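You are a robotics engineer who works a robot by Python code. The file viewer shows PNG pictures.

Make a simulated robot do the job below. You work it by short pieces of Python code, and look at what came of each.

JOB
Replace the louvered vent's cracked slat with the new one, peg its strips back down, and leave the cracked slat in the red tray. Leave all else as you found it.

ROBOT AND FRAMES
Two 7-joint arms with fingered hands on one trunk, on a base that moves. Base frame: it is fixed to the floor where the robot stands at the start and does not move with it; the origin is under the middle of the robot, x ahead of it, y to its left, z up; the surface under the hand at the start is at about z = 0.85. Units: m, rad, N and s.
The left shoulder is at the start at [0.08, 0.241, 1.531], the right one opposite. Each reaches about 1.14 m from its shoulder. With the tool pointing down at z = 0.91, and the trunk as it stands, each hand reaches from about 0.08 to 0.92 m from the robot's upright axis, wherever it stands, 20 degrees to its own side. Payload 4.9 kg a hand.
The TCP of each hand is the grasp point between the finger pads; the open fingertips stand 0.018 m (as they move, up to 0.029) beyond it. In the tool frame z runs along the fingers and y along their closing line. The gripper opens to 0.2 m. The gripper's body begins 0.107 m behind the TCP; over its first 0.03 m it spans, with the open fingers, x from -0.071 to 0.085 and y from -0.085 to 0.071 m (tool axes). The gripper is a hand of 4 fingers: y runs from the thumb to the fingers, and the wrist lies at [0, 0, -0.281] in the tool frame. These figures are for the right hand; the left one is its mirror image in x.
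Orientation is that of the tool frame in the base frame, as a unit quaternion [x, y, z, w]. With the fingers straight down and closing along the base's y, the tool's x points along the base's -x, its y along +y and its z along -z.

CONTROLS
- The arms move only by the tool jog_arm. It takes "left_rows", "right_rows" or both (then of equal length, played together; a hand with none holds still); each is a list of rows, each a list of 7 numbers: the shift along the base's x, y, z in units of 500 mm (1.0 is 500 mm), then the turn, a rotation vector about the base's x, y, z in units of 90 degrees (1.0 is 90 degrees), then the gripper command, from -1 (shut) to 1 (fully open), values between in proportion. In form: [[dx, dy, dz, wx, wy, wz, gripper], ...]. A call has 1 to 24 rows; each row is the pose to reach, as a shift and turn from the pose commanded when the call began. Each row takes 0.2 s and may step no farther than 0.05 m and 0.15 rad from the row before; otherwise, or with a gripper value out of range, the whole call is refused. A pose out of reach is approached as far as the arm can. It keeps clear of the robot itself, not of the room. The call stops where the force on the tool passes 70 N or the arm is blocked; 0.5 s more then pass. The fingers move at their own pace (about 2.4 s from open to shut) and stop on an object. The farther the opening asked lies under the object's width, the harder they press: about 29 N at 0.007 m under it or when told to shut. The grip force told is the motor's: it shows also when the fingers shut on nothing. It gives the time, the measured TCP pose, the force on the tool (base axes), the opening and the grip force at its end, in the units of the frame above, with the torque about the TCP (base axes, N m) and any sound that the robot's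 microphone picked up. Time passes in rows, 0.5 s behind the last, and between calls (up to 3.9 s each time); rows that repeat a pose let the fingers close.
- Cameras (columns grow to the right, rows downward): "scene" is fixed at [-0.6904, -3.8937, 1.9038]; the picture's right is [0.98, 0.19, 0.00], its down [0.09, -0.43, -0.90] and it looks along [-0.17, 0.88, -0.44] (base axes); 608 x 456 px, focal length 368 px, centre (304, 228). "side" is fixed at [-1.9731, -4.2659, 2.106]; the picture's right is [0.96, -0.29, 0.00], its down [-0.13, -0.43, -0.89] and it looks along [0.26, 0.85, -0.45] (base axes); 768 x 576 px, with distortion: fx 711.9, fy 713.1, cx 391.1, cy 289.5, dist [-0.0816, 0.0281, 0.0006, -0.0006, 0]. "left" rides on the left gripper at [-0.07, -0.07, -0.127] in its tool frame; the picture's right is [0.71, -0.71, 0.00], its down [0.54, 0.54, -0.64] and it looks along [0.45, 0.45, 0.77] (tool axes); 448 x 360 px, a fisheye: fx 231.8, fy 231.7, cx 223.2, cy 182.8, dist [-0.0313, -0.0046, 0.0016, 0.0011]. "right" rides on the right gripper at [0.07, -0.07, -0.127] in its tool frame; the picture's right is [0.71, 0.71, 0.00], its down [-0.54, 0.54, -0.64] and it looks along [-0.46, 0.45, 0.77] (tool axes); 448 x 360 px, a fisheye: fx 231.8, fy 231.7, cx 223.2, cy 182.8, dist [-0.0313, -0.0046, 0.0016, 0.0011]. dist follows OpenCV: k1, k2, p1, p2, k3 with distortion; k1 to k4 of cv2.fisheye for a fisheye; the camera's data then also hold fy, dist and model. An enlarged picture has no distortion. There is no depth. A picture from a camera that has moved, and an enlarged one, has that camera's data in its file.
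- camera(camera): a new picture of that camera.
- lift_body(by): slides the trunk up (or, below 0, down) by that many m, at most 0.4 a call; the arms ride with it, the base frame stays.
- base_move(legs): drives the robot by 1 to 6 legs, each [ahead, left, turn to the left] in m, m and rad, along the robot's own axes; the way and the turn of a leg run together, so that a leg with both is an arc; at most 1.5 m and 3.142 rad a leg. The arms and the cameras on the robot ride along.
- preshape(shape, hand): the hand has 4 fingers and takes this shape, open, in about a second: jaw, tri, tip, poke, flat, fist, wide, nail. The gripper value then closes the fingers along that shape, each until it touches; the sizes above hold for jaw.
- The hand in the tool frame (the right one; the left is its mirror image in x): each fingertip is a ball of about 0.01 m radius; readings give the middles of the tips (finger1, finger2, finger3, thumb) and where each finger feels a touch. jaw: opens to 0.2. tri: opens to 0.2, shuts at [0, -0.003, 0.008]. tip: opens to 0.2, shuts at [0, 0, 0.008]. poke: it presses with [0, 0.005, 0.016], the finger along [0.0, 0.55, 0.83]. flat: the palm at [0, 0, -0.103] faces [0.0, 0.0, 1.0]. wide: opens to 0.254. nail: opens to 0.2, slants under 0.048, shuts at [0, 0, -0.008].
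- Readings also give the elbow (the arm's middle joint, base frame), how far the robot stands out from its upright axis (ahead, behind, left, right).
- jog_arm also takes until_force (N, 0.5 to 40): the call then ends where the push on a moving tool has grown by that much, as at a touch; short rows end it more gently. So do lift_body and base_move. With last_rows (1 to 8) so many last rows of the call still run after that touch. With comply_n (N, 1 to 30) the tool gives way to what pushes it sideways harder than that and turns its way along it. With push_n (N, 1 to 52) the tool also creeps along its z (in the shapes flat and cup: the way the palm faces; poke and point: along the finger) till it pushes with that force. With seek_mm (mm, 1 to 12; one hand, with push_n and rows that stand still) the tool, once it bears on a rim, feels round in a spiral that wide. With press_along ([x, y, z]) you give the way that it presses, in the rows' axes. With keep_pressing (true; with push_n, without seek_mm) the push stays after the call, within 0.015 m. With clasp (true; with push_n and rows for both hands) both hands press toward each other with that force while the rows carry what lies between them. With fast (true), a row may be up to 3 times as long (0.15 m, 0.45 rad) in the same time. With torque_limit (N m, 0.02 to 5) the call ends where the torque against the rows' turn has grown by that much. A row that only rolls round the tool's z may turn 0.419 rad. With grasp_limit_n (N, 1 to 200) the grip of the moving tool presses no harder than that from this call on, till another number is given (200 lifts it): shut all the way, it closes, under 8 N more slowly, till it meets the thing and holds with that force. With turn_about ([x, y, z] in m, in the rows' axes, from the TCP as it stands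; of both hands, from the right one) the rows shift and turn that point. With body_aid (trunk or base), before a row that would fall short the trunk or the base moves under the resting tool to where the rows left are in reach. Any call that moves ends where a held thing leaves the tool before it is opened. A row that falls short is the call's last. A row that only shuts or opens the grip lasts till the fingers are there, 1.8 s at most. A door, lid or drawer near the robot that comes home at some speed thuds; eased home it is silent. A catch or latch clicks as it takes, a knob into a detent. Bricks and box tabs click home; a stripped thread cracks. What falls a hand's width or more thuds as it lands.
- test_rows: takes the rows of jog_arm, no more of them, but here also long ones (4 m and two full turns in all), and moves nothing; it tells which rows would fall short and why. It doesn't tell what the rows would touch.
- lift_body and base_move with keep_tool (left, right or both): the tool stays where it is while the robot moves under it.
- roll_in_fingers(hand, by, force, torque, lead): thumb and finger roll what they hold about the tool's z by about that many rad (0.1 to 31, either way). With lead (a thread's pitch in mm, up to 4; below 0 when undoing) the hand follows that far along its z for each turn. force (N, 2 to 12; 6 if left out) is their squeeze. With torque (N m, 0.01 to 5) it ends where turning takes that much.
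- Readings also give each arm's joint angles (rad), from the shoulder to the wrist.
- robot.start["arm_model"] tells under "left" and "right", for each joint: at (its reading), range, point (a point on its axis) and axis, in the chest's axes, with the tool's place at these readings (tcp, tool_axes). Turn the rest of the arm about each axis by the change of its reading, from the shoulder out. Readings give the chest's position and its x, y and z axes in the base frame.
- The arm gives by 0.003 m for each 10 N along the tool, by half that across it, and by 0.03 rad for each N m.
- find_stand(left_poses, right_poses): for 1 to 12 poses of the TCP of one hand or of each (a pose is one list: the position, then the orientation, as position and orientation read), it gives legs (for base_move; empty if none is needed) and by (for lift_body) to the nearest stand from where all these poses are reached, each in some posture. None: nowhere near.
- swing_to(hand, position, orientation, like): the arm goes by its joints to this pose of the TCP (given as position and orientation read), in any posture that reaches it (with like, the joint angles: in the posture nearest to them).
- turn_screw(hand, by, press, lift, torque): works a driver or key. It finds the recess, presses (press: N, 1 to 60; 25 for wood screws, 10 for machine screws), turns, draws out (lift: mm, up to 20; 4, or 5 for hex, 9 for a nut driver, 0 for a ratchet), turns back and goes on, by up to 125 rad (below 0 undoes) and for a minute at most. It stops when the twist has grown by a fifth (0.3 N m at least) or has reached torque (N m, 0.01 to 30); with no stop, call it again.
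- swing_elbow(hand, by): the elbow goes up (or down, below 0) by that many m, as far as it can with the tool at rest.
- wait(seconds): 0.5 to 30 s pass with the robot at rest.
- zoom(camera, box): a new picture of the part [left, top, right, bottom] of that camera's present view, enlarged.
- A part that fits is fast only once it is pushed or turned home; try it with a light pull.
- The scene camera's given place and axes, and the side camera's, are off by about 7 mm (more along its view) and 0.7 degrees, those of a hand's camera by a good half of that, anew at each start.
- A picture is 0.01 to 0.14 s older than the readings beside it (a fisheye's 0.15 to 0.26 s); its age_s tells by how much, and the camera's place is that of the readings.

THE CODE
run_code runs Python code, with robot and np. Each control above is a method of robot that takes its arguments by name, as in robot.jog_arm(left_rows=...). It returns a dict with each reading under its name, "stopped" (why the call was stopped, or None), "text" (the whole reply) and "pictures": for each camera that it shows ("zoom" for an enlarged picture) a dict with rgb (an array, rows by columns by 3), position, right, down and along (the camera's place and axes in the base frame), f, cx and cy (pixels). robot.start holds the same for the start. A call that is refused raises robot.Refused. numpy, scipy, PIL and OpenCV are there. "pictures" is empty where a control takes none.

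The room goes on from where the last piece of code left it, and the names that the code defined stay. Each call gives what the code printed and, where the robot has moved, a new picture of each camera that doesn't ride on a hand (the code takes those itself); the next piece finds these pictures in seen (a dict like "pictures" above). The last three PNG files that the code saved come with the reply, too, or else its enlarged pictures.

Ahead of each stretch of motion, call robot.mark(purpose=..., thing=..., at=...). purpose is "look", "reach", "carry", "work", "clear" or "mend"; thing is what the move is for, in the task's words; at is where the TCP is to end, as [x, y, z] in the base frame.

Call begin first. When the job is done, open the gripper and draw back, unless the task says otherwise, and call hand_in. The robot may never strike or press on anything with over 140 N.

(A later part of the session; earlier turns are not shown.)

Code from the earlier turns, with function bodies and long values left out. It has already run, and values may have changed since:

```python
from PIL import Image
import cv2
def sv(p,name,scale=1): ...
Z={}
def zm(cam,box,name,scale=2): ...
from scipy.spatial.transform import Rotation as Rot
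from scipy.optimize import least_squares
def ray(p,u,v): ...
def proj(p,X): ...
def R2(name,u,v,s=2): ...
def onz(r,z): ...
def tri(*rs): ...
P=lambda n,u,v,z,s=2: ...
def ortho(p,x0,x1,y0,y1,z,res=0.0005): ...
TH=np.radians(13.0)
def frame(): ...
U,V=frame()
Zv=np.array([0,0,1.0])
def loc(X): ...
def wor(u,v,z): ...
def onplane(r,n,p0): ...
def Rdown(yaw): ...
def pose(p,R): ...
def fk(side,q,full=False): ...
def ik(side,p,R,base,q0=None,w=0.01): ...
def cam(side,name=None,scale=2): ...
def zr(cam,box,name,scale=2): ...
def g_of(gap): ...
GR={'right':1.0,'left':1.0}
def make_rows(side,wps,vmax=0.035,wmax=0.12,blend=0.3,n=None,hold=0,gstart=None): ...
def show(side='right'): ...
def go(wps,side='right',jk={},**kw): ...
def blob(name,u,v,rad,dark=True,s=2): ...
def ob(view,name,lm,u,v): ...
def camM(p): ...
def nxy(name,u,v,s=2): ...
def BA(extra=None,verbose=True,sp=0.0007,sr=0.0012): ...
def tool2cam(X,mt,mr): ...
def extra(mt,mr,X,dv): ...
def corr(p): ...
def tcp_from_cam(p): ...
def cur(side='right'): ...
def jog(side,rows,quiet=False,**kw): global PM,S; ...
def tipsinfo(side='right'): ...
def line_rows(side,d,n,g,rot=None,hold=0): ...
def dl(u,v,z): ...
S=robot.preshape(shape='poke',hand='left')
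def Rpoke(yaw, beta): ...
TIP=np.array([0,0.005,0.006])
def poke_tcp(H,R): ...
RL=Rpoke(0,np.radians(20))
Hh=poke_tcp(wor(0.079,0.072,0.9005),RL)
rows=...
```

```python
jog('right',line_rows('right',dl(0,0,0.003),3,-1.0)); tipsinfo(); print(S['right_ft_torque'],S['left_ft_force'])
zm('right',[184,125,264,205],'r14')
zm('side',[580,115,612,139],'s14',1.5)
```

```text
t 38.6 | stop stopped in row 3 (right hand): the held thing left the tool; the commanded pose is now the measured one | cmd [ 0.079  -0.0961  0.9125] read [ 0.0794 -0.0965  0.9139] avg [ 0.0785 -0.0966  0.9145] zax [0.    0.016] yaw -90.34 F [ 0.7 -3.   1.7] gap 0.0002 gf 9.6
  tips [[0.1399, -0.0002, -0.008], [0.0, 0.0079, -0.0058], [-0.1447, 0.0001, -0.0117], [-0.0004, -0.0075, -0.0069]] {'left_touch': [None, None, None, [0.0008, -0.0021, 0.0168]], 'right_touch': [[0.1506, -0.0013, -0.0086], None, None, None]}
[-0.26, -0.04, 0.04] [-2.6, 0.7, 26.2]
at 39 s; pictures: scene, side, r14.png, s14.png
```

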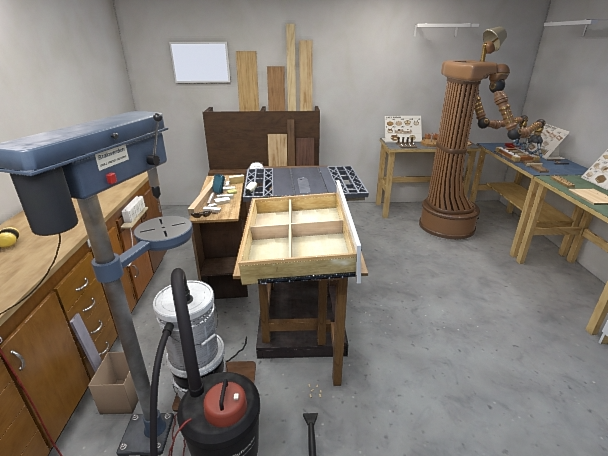

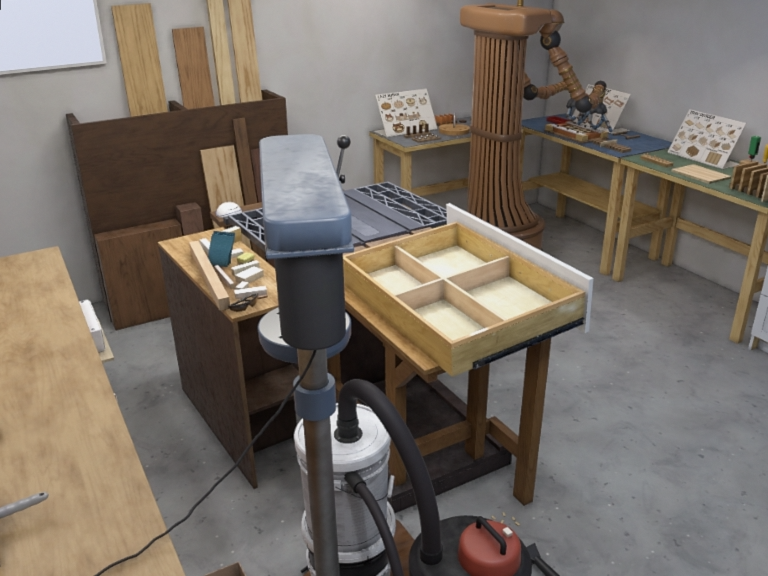

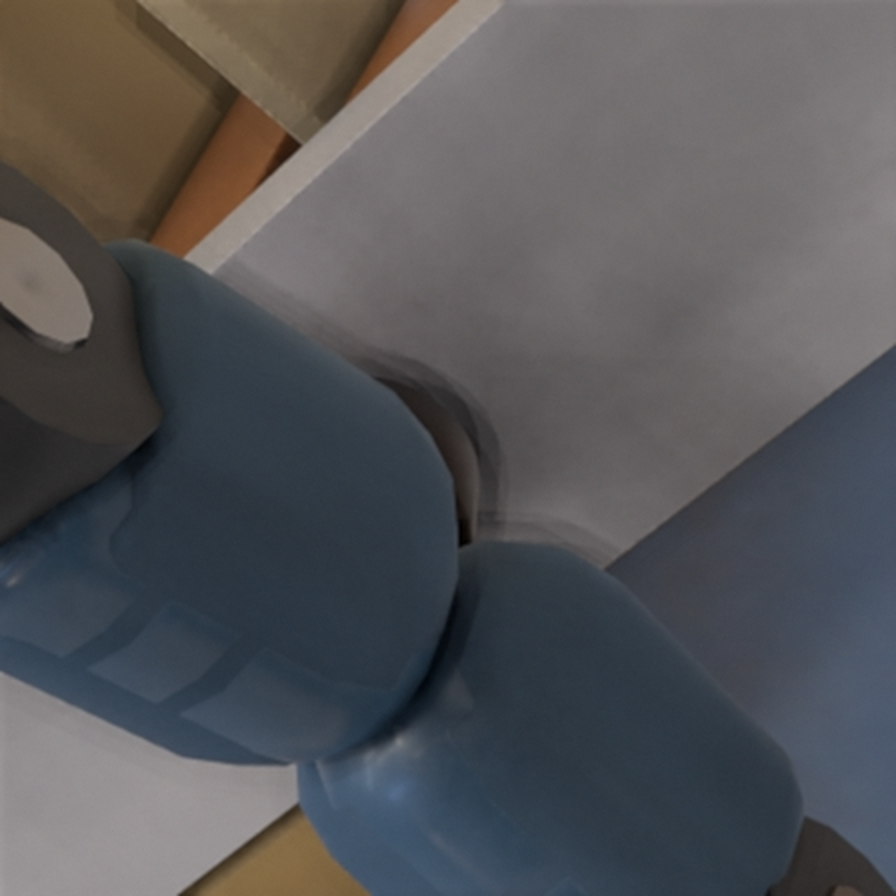

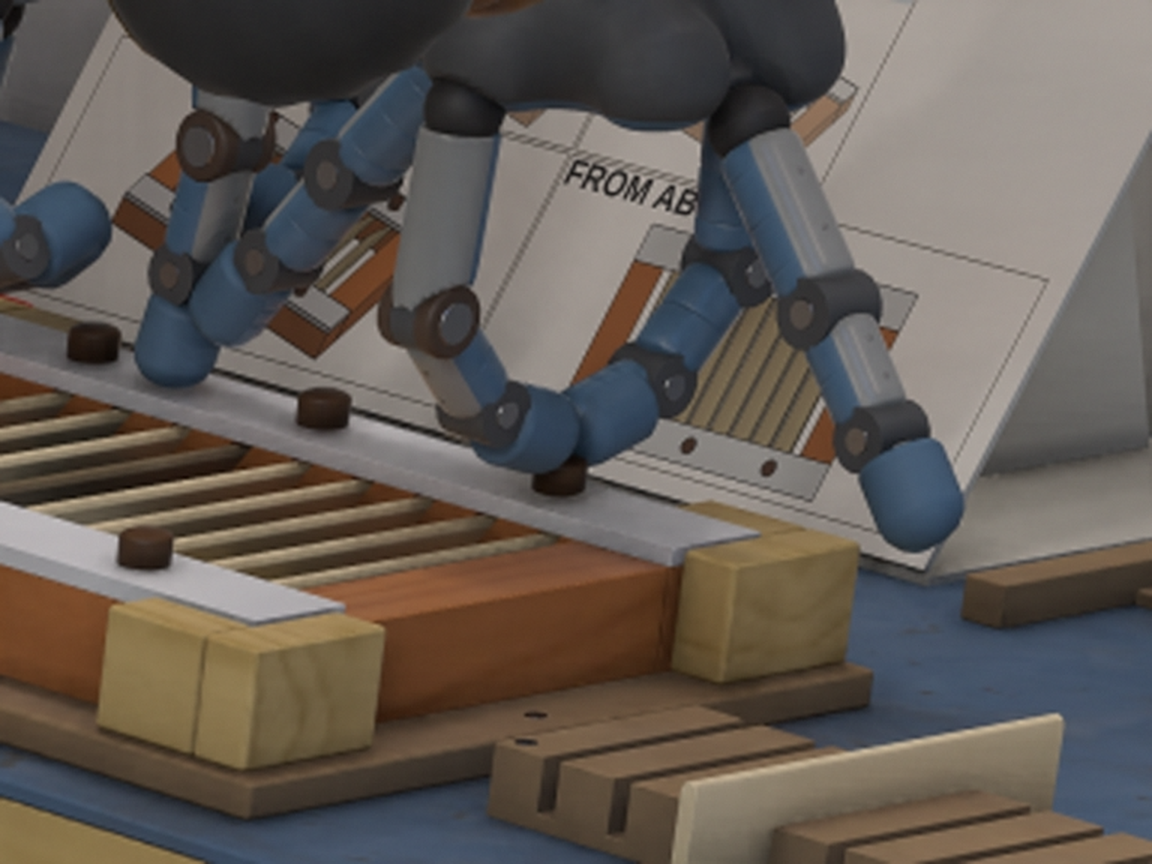

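```python
def Rn(phi): return Rdown(TH-np.pi/2-np.radians(phi))
robot.mark(purpose='mend',thing='far right peg',at=list(wor(0.080,-0.097,0.9025)))
go([(wor(0.080,-0.097,0.914),Rn(23),g_of(0.026))],n=5); tipsinfo(); print(S['left_ft_force'])
zm('right',[184,115,264,195],'r15')
def circle(c,r,z,n=48):
    a=np.linspace(0,2*np.pi,n,endpoint=False); return np.stack([c[0]+r*np.cos(a),c[1]+r*np.sin(a),np.full(n,z)],1)
from scipy.spatial import ConvexHull
def sdist(poly,pts):
    h=ConvexHull(poly); return (pts@h.equations[:,:2].T+h.equations[:,2]).max(1)
def fit_head(name,guess,z0,z1,r=0.008,pc=None,show=None):
    p=pc or corr(Z[name]); im=cv2.GaussianBlur(p['rgb'].astype(np.float32),(0,0),0.8)
    Rr,G,B=im[...,0],im[...,1],im[...,2]
    peg=(Rr>B*1.22)&(Rr>G*1.13)&(Rr<125); blue=(B>Rr*1.2); bg=~peg&~cv2.dilate(blue.astype(np.uint8),np.ones((7,7))).astype(bool)
    hull=lambda c: proj(p,np.r_[circle(c,r,z0),circle(c,r,z1-0.0007)])
    yy,xx=np.mgrid[:im.shape[0],:im.shape[1]]; pts=np.stack([xx.ravel(),yy.ravel()],1).astype(float)
    c=np.array(guess[:2],float)
    for band in (35,12):
        d=sdist(hull(c),pts); m=(np.abs(d)<band)&(peg|bg).ravel(); q=pts[m]; lab=peg.ravel()[m]*1.0
        s=least_squares(lambda c:1/(1+np.exp(np.clip(sdist(hull(c),q)/(band/8),-30,30)))-lab,c,x_scale=0.001,diff_step=1e-5); c=s.x
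    if show:
        o=cv2.resize(p['rgb'],None,fx=2,fy=2,interpolation=cv2.INTER_CUBIC).copy()
        for zz in (z0,z1): cv2.polylines(o,[(proj(p,circle(c,r,zz))*2+0.5).round().astype(np.int32)],True,(255,255,0),1)
        Image.fromarray(o).save(show)
    return np.r_[c,z1]
X=fit_head('r15',wor(0.08,-0.097,0),0.9013,0.9106,show='ov.png'); tc=tcp_from_cam(Z['r15'])[0]
print(loc(X),loc(tc),loc(X)-loc(tc))
for n in ('r5_a','r6_a'):
    X=fit_head(n,wor(0.08,-0.097,0),0.9005,0.9098); tc=tcp_from_cam(Z[n])[0]; print(n,loc(X),loc(X)-loc(tc))
```

```text
t 40.7 | stop None | cmd [ 0.08  -0.097  0.914] read [ 0.0816 -0.0957  0.9154] avg [ 0.0811 -0.0958  0.915 ] zax [0. 0.] yaw -112.66 F [-0.7 -0.1 -0.1] gap 0.026 gf 0.0
  tips [[0.1458, 0.0, -0.0125], [-0.0002, 0.023, -0.0078], [-0.1456, 0.001, -0.0127], [-0.0001, -0.0228, -0.008]] {'left_touch': [None, None, None, [0.0011, -0.0012, 0.019]]}
[-2.5, 0.8, 27.3]
[ 0.0791 -0.0991  0.9106] [ 0.0806 -0.0958  0.9147] [-0.0014 -0.0033 -0.0041]
r5_a [ 0.0796 -0.0961  0.9098] [ 0.0007 -0.0001 -0.0349]
r6_a [ 0.081  -0.0976  0.9098] [ 0.0018 -0.0009  0.0074]
at 41 s; pictures: scene, side, r15.png, ov.png
```

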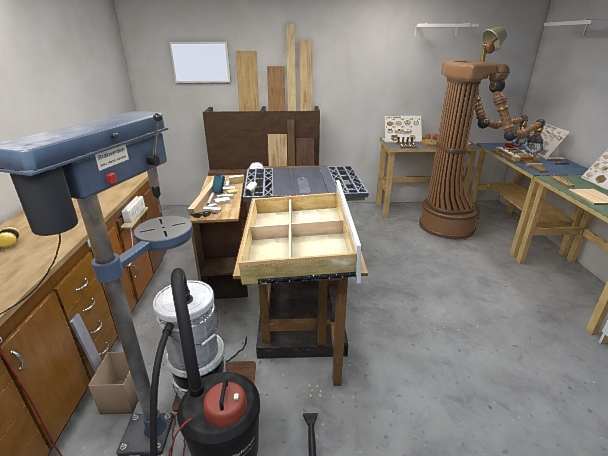

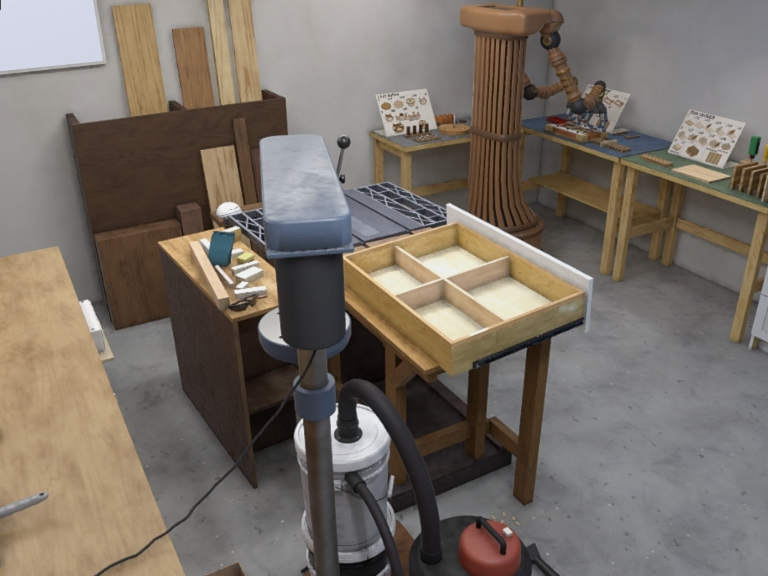

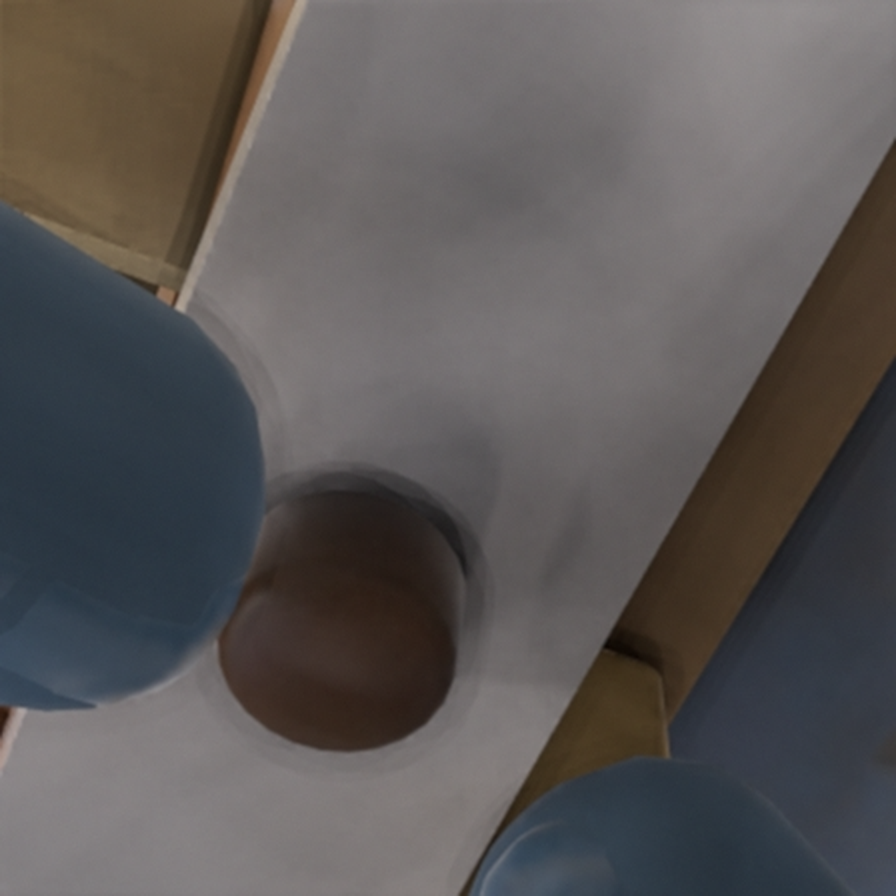

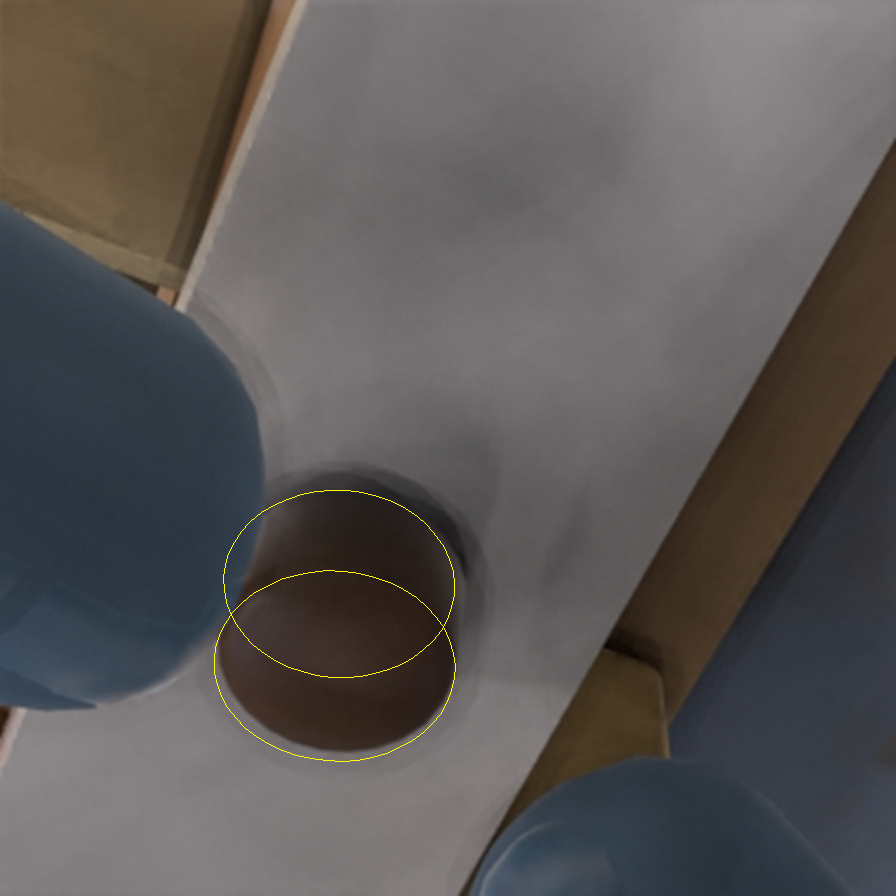

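```python
from scipy.ndimage import map_coordinates
def head_pts(c,ax,r=0.008,h=0.009,n=64):
    ax=ax/np.linalg.norm(ax); e1=np.cross(ax,[0,1,0]); e1/=np.linalg.norm(e1); e2=np.cross(ax,e1)
    a=np.linspace(0,2*np.pi,n,endpoint=False); ring=np.cos(a)[:,None]*e1+np.sin(a)[:,None]*e2
    return np.r_[c+ring*(r-0.0008),c+ring*r-ax*0.0008,c+ring*r-ax*(h-0.0003)]
def edge_fit(p,model,x0,prior,bands=(14,7,4),show=None,sign=1,step=2.5,skipblue=True,draw=None):
    """model(x)-> 3D points whose convex hull is the outline. dark inside if sign=1"""
    im=cv2.GaussianBlur(p['rgb'].astype(np.float32),(0,0),0.9); L=np.log(im[...,1]*0.5+im[...,2]*0.5+8)
    blue=cv2.dilate((im[...,2]>im[...,0]*1.22).astype(np.uint8),np.ones((5,5)))
    x=np.array(x0,float)
    for b in bands:
        uv=proj(p,model(x)); hh=ConvexHull(uv); poly=uv[hh.vertices]; poly=np.r_[poly,poly[:1]]
        cs=np.r_[0,np.cumsum(np.linalg.norm(np.diff(poly,axis=0),axis=1))]; s=np.arange(0,cs[-1],step)
        q=np.stack([np.interp(s,cs,poly[:,0]),np.interp(s,cs,poly[:,1])],1)
        tg=np.roll(q,-1,0)-np.roll(q,1,0); nn=np.stack([tg[:,1],-tg[:,0]],1); nn/=np.linalg.norm(nn,axis=1)[:,None]
        if np.mean(np.sum(nn*(q-q.mean(0)),1))<0: nn=-nn
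        ts=np.arange(-b,b+0.01,0.25); sp=q[:,None,:]+ts[None,:,None]*nn[:,None,:]
        val=map_coordinates(L,[sp[...,1],sp[...,0]],order=1,mode='nearest'); g=np.gradient(val,axis=1)*4*sign
        k=g.argmax(1); e=sp[np.arange(len(q)),k]; w=g.max(1)
        ok=(w>0.025)&(k>0)&(k<len(ts)-1)&(e.min(1)>2)&(e.max(1)<445)
        if skipblue:
            ei=e-nn*2; eo=e+nn*1
            ok&=map_coordinates(blue,[ei[:,1],ei[:,0]],order=0,mode='nearest')==0
            if skipblue==1: ok&=map_coordinates(blue,[eo[:,1],eo[:,0]],order=0,mode='nearest')==0
        e=e[ok]
        r=least_squares(lambda x:np.r_[sdist(proj(p,model(x)),e),(x-x0)/np.array(prior)],x,x_scale=np.array(prior),loss='soft_l1',f_scale=0.7); x=r.x
    if show:
        o=cv2.resize(p['rgb'],None,fx=2,fy=2,interpolation=cv2.INTER_CUBIC).copy()
        uv=proj(p,model(x)); cv2.polylines(o,[(uv[ConvexHull(uv).vertices]*2+0.5).round().astype(np.int32)],True,(255,255,0),1)
        for a in e: cv2.circle(o,(int(a[0]*2+1),int(a[1]*2+1)),1,(255,0,0),-1)
        Image.fromarray(o).save(show)
    return x,len(e),float(np.median(np.abs(r.fun[:len(e)])))
for n in ('r5_a','r6_a','r15'):
    p=corr(Z[n]); tc=tcp_from_cam(Z[n])[0]
    x,k,e=edge_fit(p,lambda x:head_pts(x[:3],np.array([x[3],x[4],1])),np.r_[wor(0.0797,-0.0972,0.910),0,0],[0.003,0.003,0.001,0.03,0.03],show=f'ov_{n}.png',bands=(20,10,5,3))
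    print(n,loc(x[:3]),x[3:],k,e,'rel',loc(x[:3])-loc(tc))
```

```text
r5_a [ 0.0812 -0.0977  0.9046] [-0.0087 -0.01  ] 83 0.25720549577891916 rel [ 0.0022 -0.0018 -0.0401]
r6_a [ 0.0805 -0.0971  0.9091] [-0.1055  0.0143] 143 0.796300691789952 rel [ 0.0012 -0.0004  0.0067]
r15 [ 0.0792 -0.0992  0.9094] [-0.1022  0.0463] 108 0.21817060881165062 rel [-0.0014 -0.0033 -0.0053]
at 41 s; pictures: ov_r5_a.png, ov_r6_a.png, ov_r15.png
```

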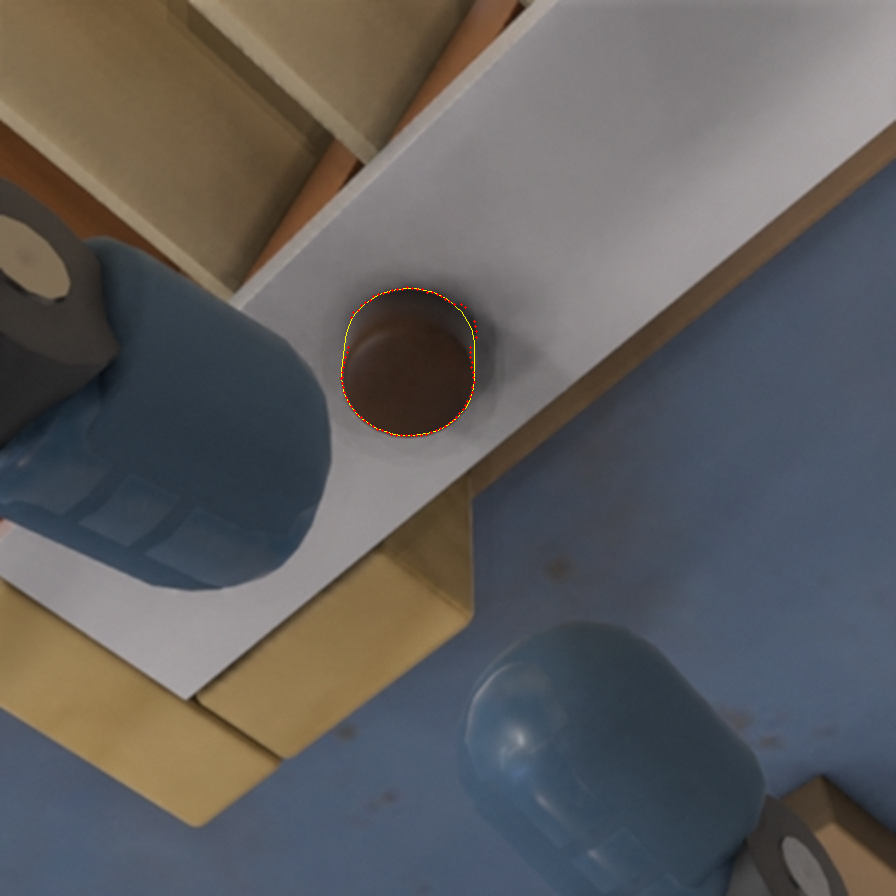

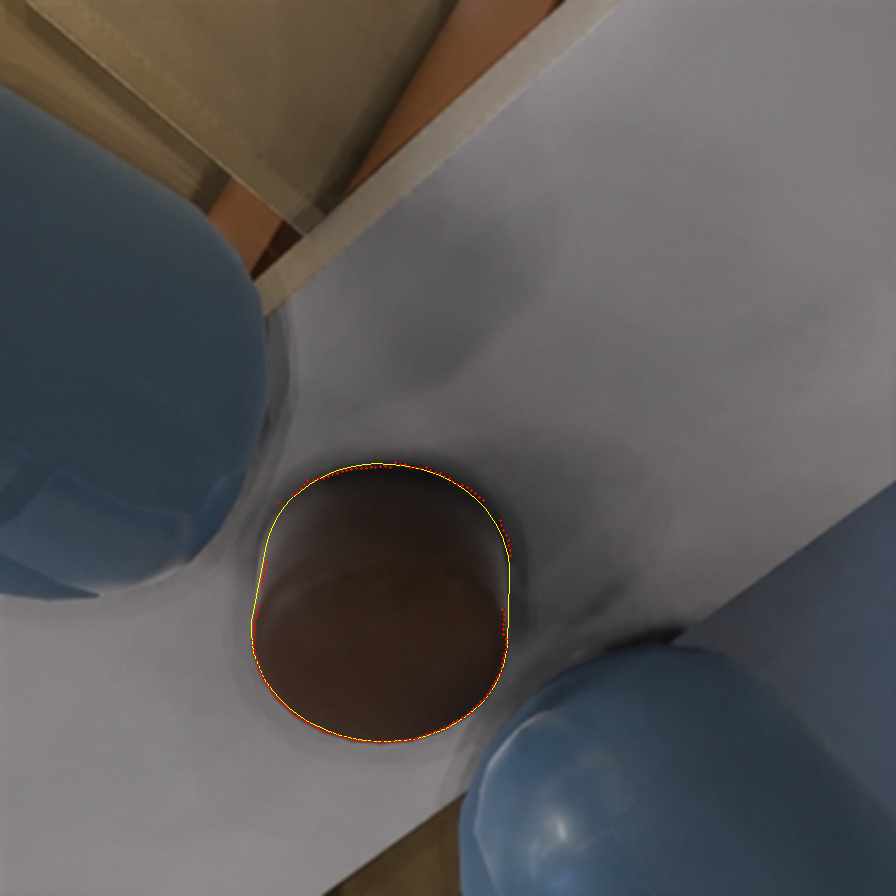

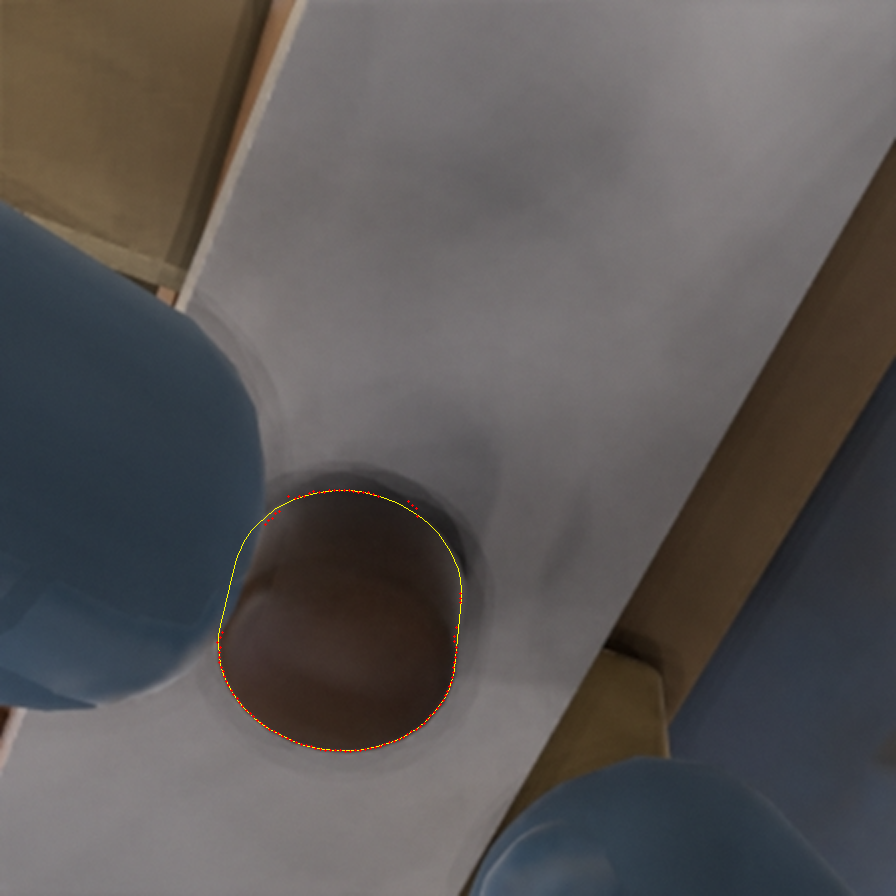

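```python
def rows_from(pts,g): return [[float(x) for x in list(np.array(d)/0.5)+[0,0,0,g]] for d in pts]
d0=dl(-0.0015,-0.0025,0)
jog('right',rows_from([d0+dl(0,0,-z) for z in (0.004,0.008,0.011,0.013,0.015,0.017,0.019)],GR['right']),until_force=2.5)
zm('right',[184,125,264,205],'r16')
jog('right',[[0,0,0,0,0,0,-1.0]]*2,grasp_limit_n=18); tipsinfo(); print(S['right_ft_torque'])
zm('right',[184,125,264,205],'r17')
zm('side',[580,115,612,139],'s17',1.5)
```

```text
t 42.4 | stop stopped in row 6 (right hand): the force on the tool changed by as much as was asked; the commanded pose now lies on the row's line, as far along as the tool got | cmd [ 0.0785 -0.0995  0.895 ] read [ 0.0797 -0.0975  0.9021] avg [ 0.0793 -0.0984  0.9022] zax [0. 0.] yaw -112.66 F [1.2 0.3 1.7] gap 0.0263 gf 0.1
t 43.5 | stop None | cmd [ 0.0793 -0.0984  0.9022] read [ 0.0797 -0.0976  0.9007] avg [ 0.0791 -0.0988  0.9009] zax [0. 0.] yaw -112.66 F [ 0.8 -0.8  0.3] gap 0.0122 gf 18.1
  tips [[0.1389, -0.0002, -0.0075], [0.0, 0.0143, -0.0082], [-0.1412, 0.0002, -0.0092], [-0.0007, -0.0142, -0.0094]] {'left_mean force': [-3.13, -0.54, 28.61], 'left_touch': [None, None, None, [0.0003, -0.0004, 0.0188]], 'right_mean force': [0.15, -0.24, 1.4], 'right_touch': [None, [0.0, 0.0073, -0.0084], None, [0.0015, -0.0085, -0.0084]]}
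[0.03, 0.02, -0.01]
at 44 s; pictures: scene, side, r16.png, r17.png, s17.png
```

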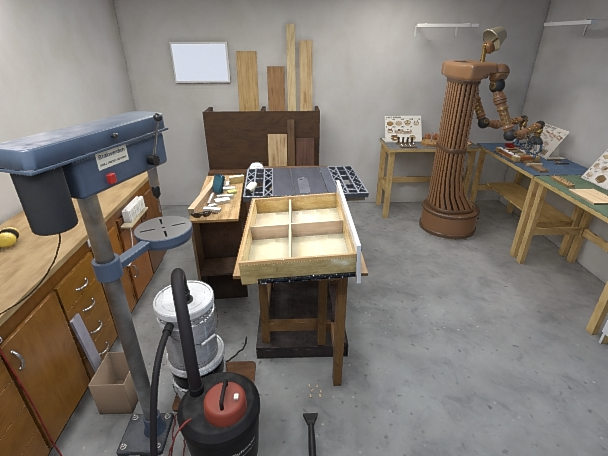

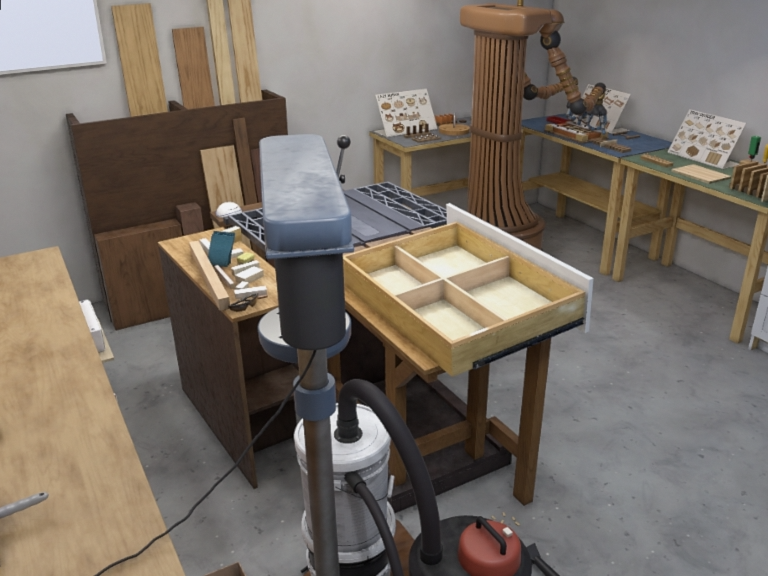

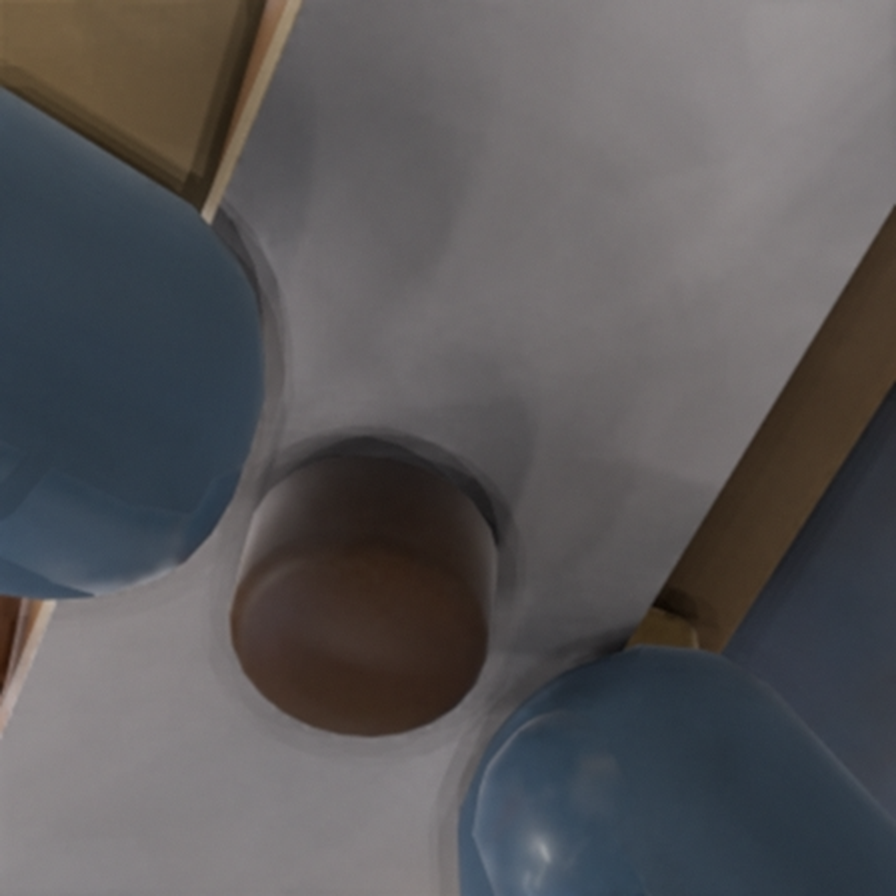

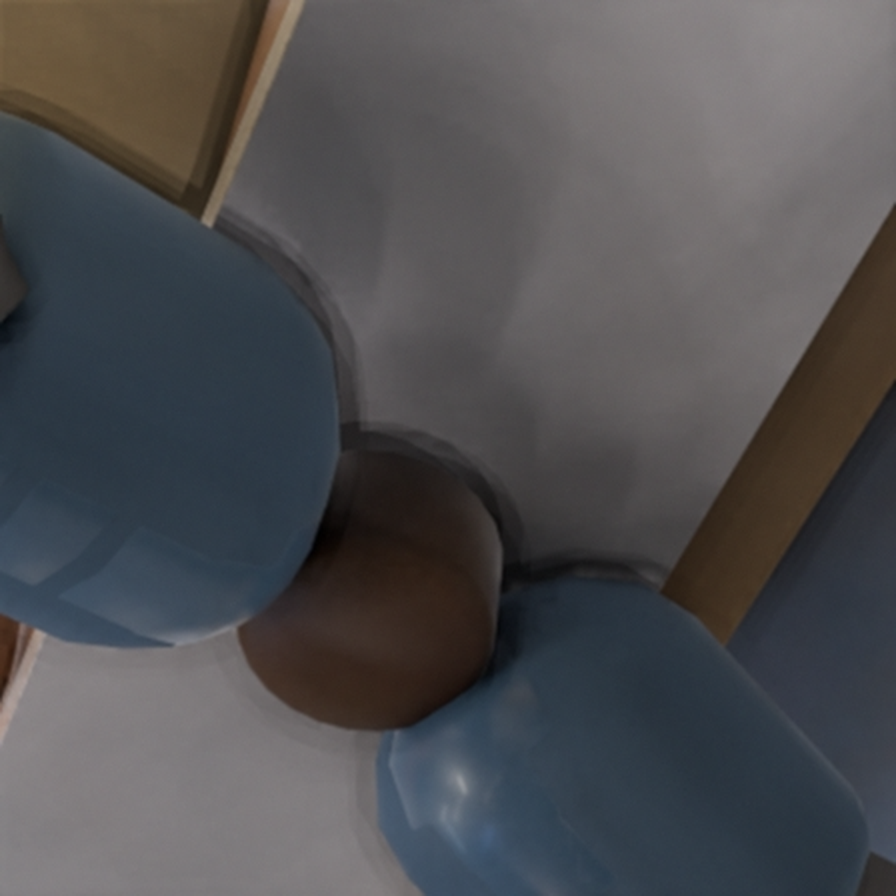

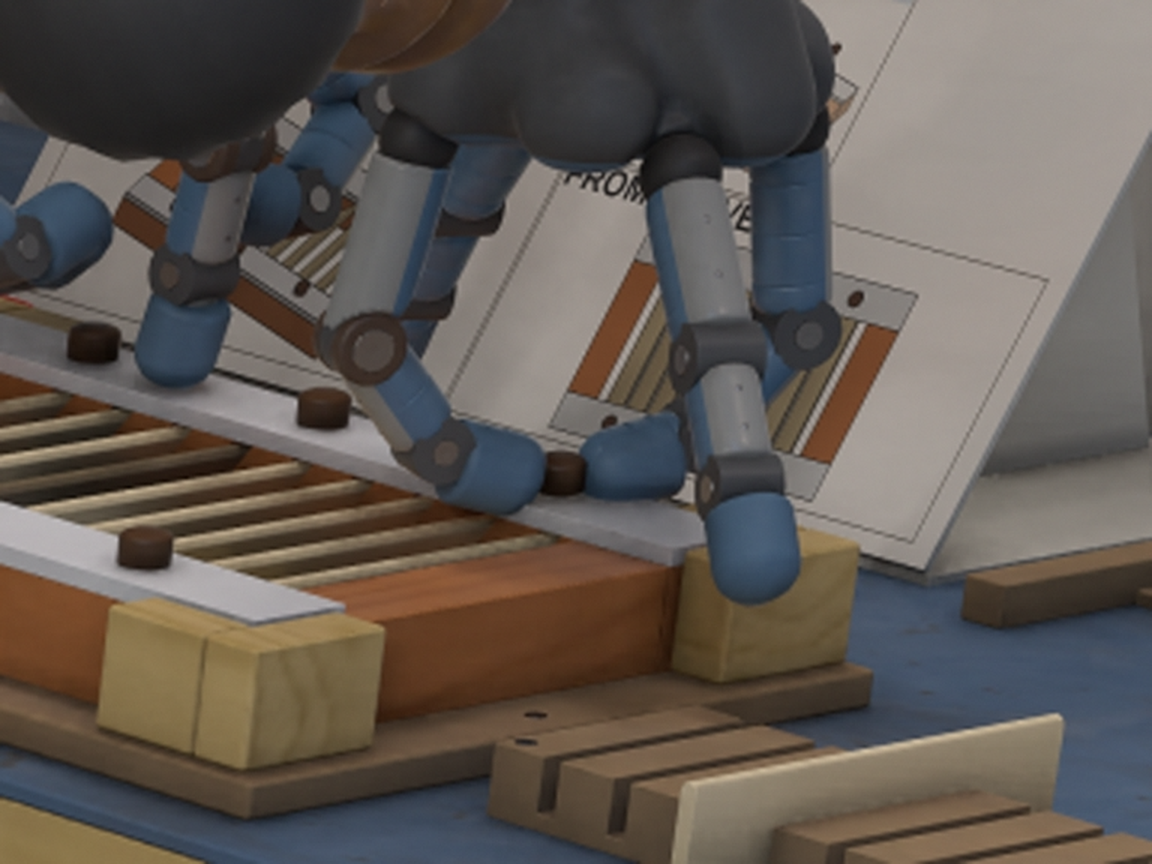

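```python
robot.mark(purpose='work',thing='far right peg',at=list(wor(0.079,-0.098,0.935)))
for i in range(2):
    jog('right',line_rows('right',dl(0,0,0.004),2,-1.0)); tipsinfo()
zm('right',[184,125,264,205],'r18')
zm('side',[580,115,612,139],'s18',1.5)
```

```text
t 44.4 | stop None | cmd [ 0.0793 -0.0984  0.9062] read [ 0.0805 -0.0984  0.903 ] avg [ 0.0795 -0.0983  0.9029] zax [-0.003  0.001] yaw -112.66 F [ 0.7 -0.1 -4.7] gap 0.011 gf 17.9
  tips [[0.1182, 0.0002, 0.0054], [-0.0004, 0.0148, -0.0087], [-0.1209, -0.0004, 0.0054], [-0.0007, -0.0142, -0.0094]] {'left_touch': [None, None, None, [0.0006, -0.0016, 0.0198]], 'right_touch': [None, [-0.0003, 0.0075, -0.0083], None, [0.0007, -0.0081, -0.0066]]}
t 45.3 | stop None | cmd [ 0.0793 -0.0984  0.9102] read [ 0.0799 -0.0976  0.9084] avg [ 0.0795 -0.0983  0.909 ] zax [-0.003  0.001] yaw -112.66 F [-0.1  0.8 -4.2] gap 0.0079 gf 17.7
  tips [[0.1162, -0.0007, 0.007], [-0.0003, 0.0142, -0.0084], [-0.1147, 0.0004, 0.0065], [0.0005, -0.0154, -0.0069]] {'left_touch': [None, None, None, [0.0014, -0.0021, 0.0187]], 'right_touch': [None, [0.0013, 0.0068, 0.0003], None, [0.001, -0.0096, -0.0001]]}
at 45 s; pictures: scene, side, r18.png, s18.png
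```

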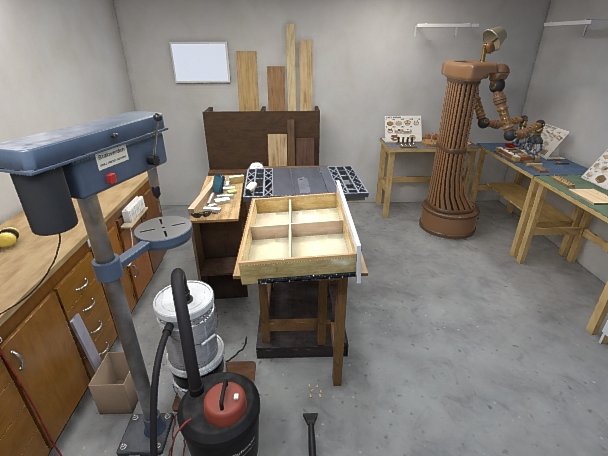

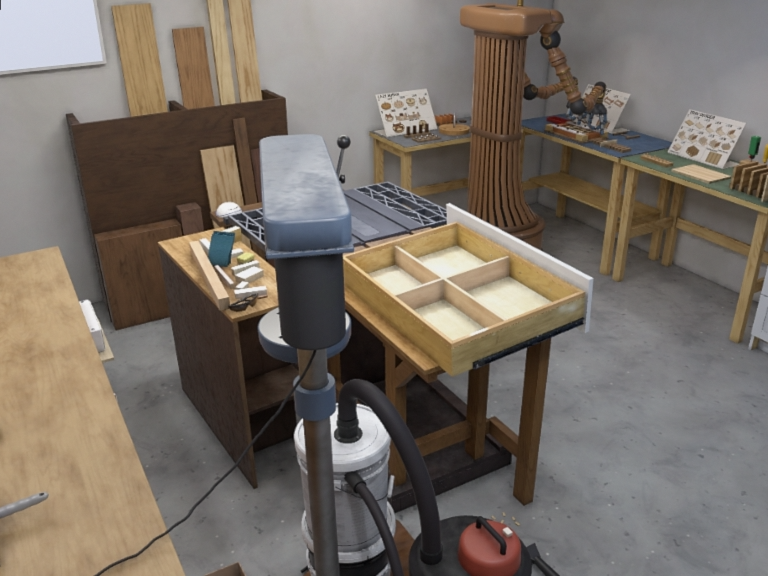

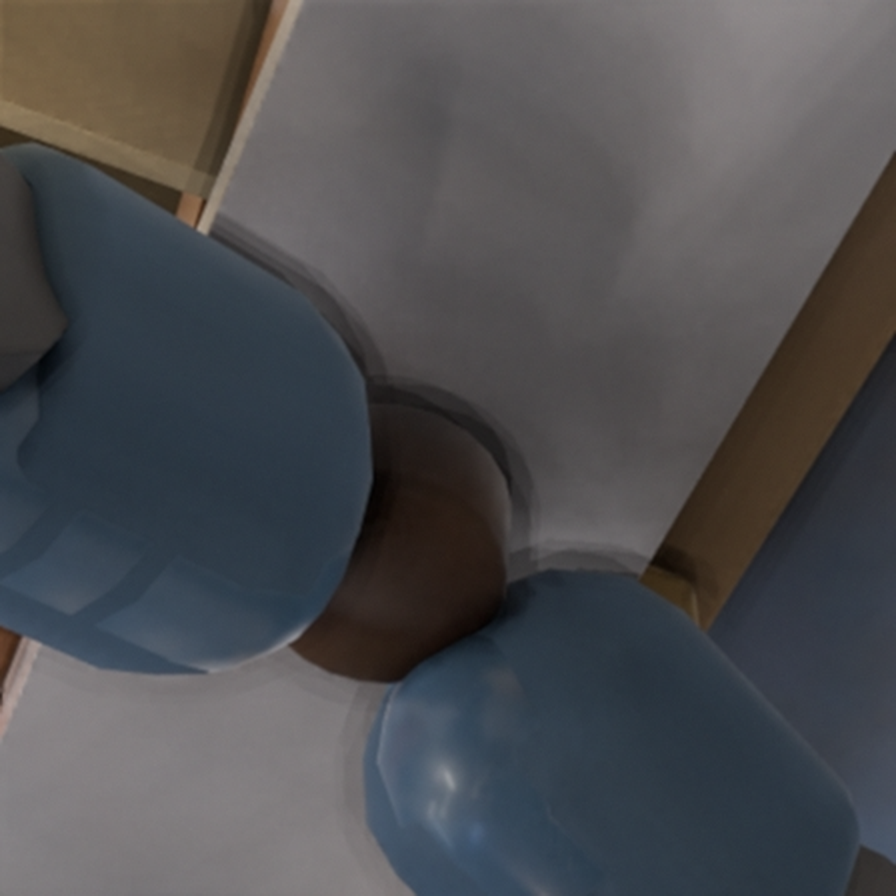

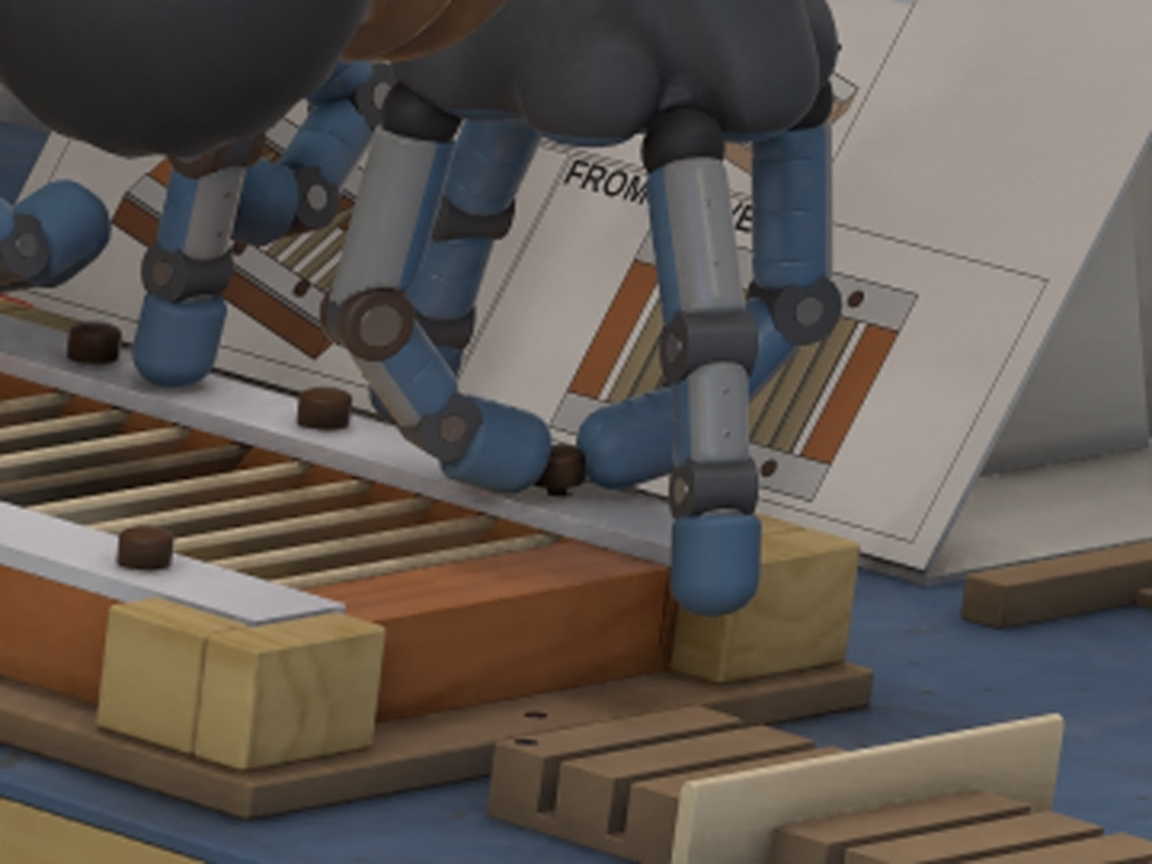

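```python
jog('right',line_rows('right',dl(0,0,0.024),6,-1.0)); tipsinfo()
zm('right',[184,115,264,195],'r19')
zm('side',[580,115,612,139],'s19',1.5)
zm('left',[290,0,400,80],'l19')
```

```text
t 46.9 | stop None | cmd [ 0.0793 -0.0984  0.9342] read [ 0.0793 -0.0979  0.9328] avg [ 0.0785 -0.0983  0.9337] zax [0. 0.] yaw -112.66 F [ 0.2 -0.4 -0.3] gap 0.0073 gf 18.5
  tips [[0.1162, -0.0007, 0.007], [-0.002, 0.0145, -0.0084], [-0.1147, 0.0004, 0.0065], [0.0, -0.0139, -0.0077]] {'left_touch': [None, None, None, [0.0014, -0.0024, 0.0187]], 'right_touch': [None, [0.0, 0.0076, 0.0007], None, [0.002, -0.0094, 0.0016]]}
at 47 s; pictures: scene, side, r19.png, s19.png, l19.png
```

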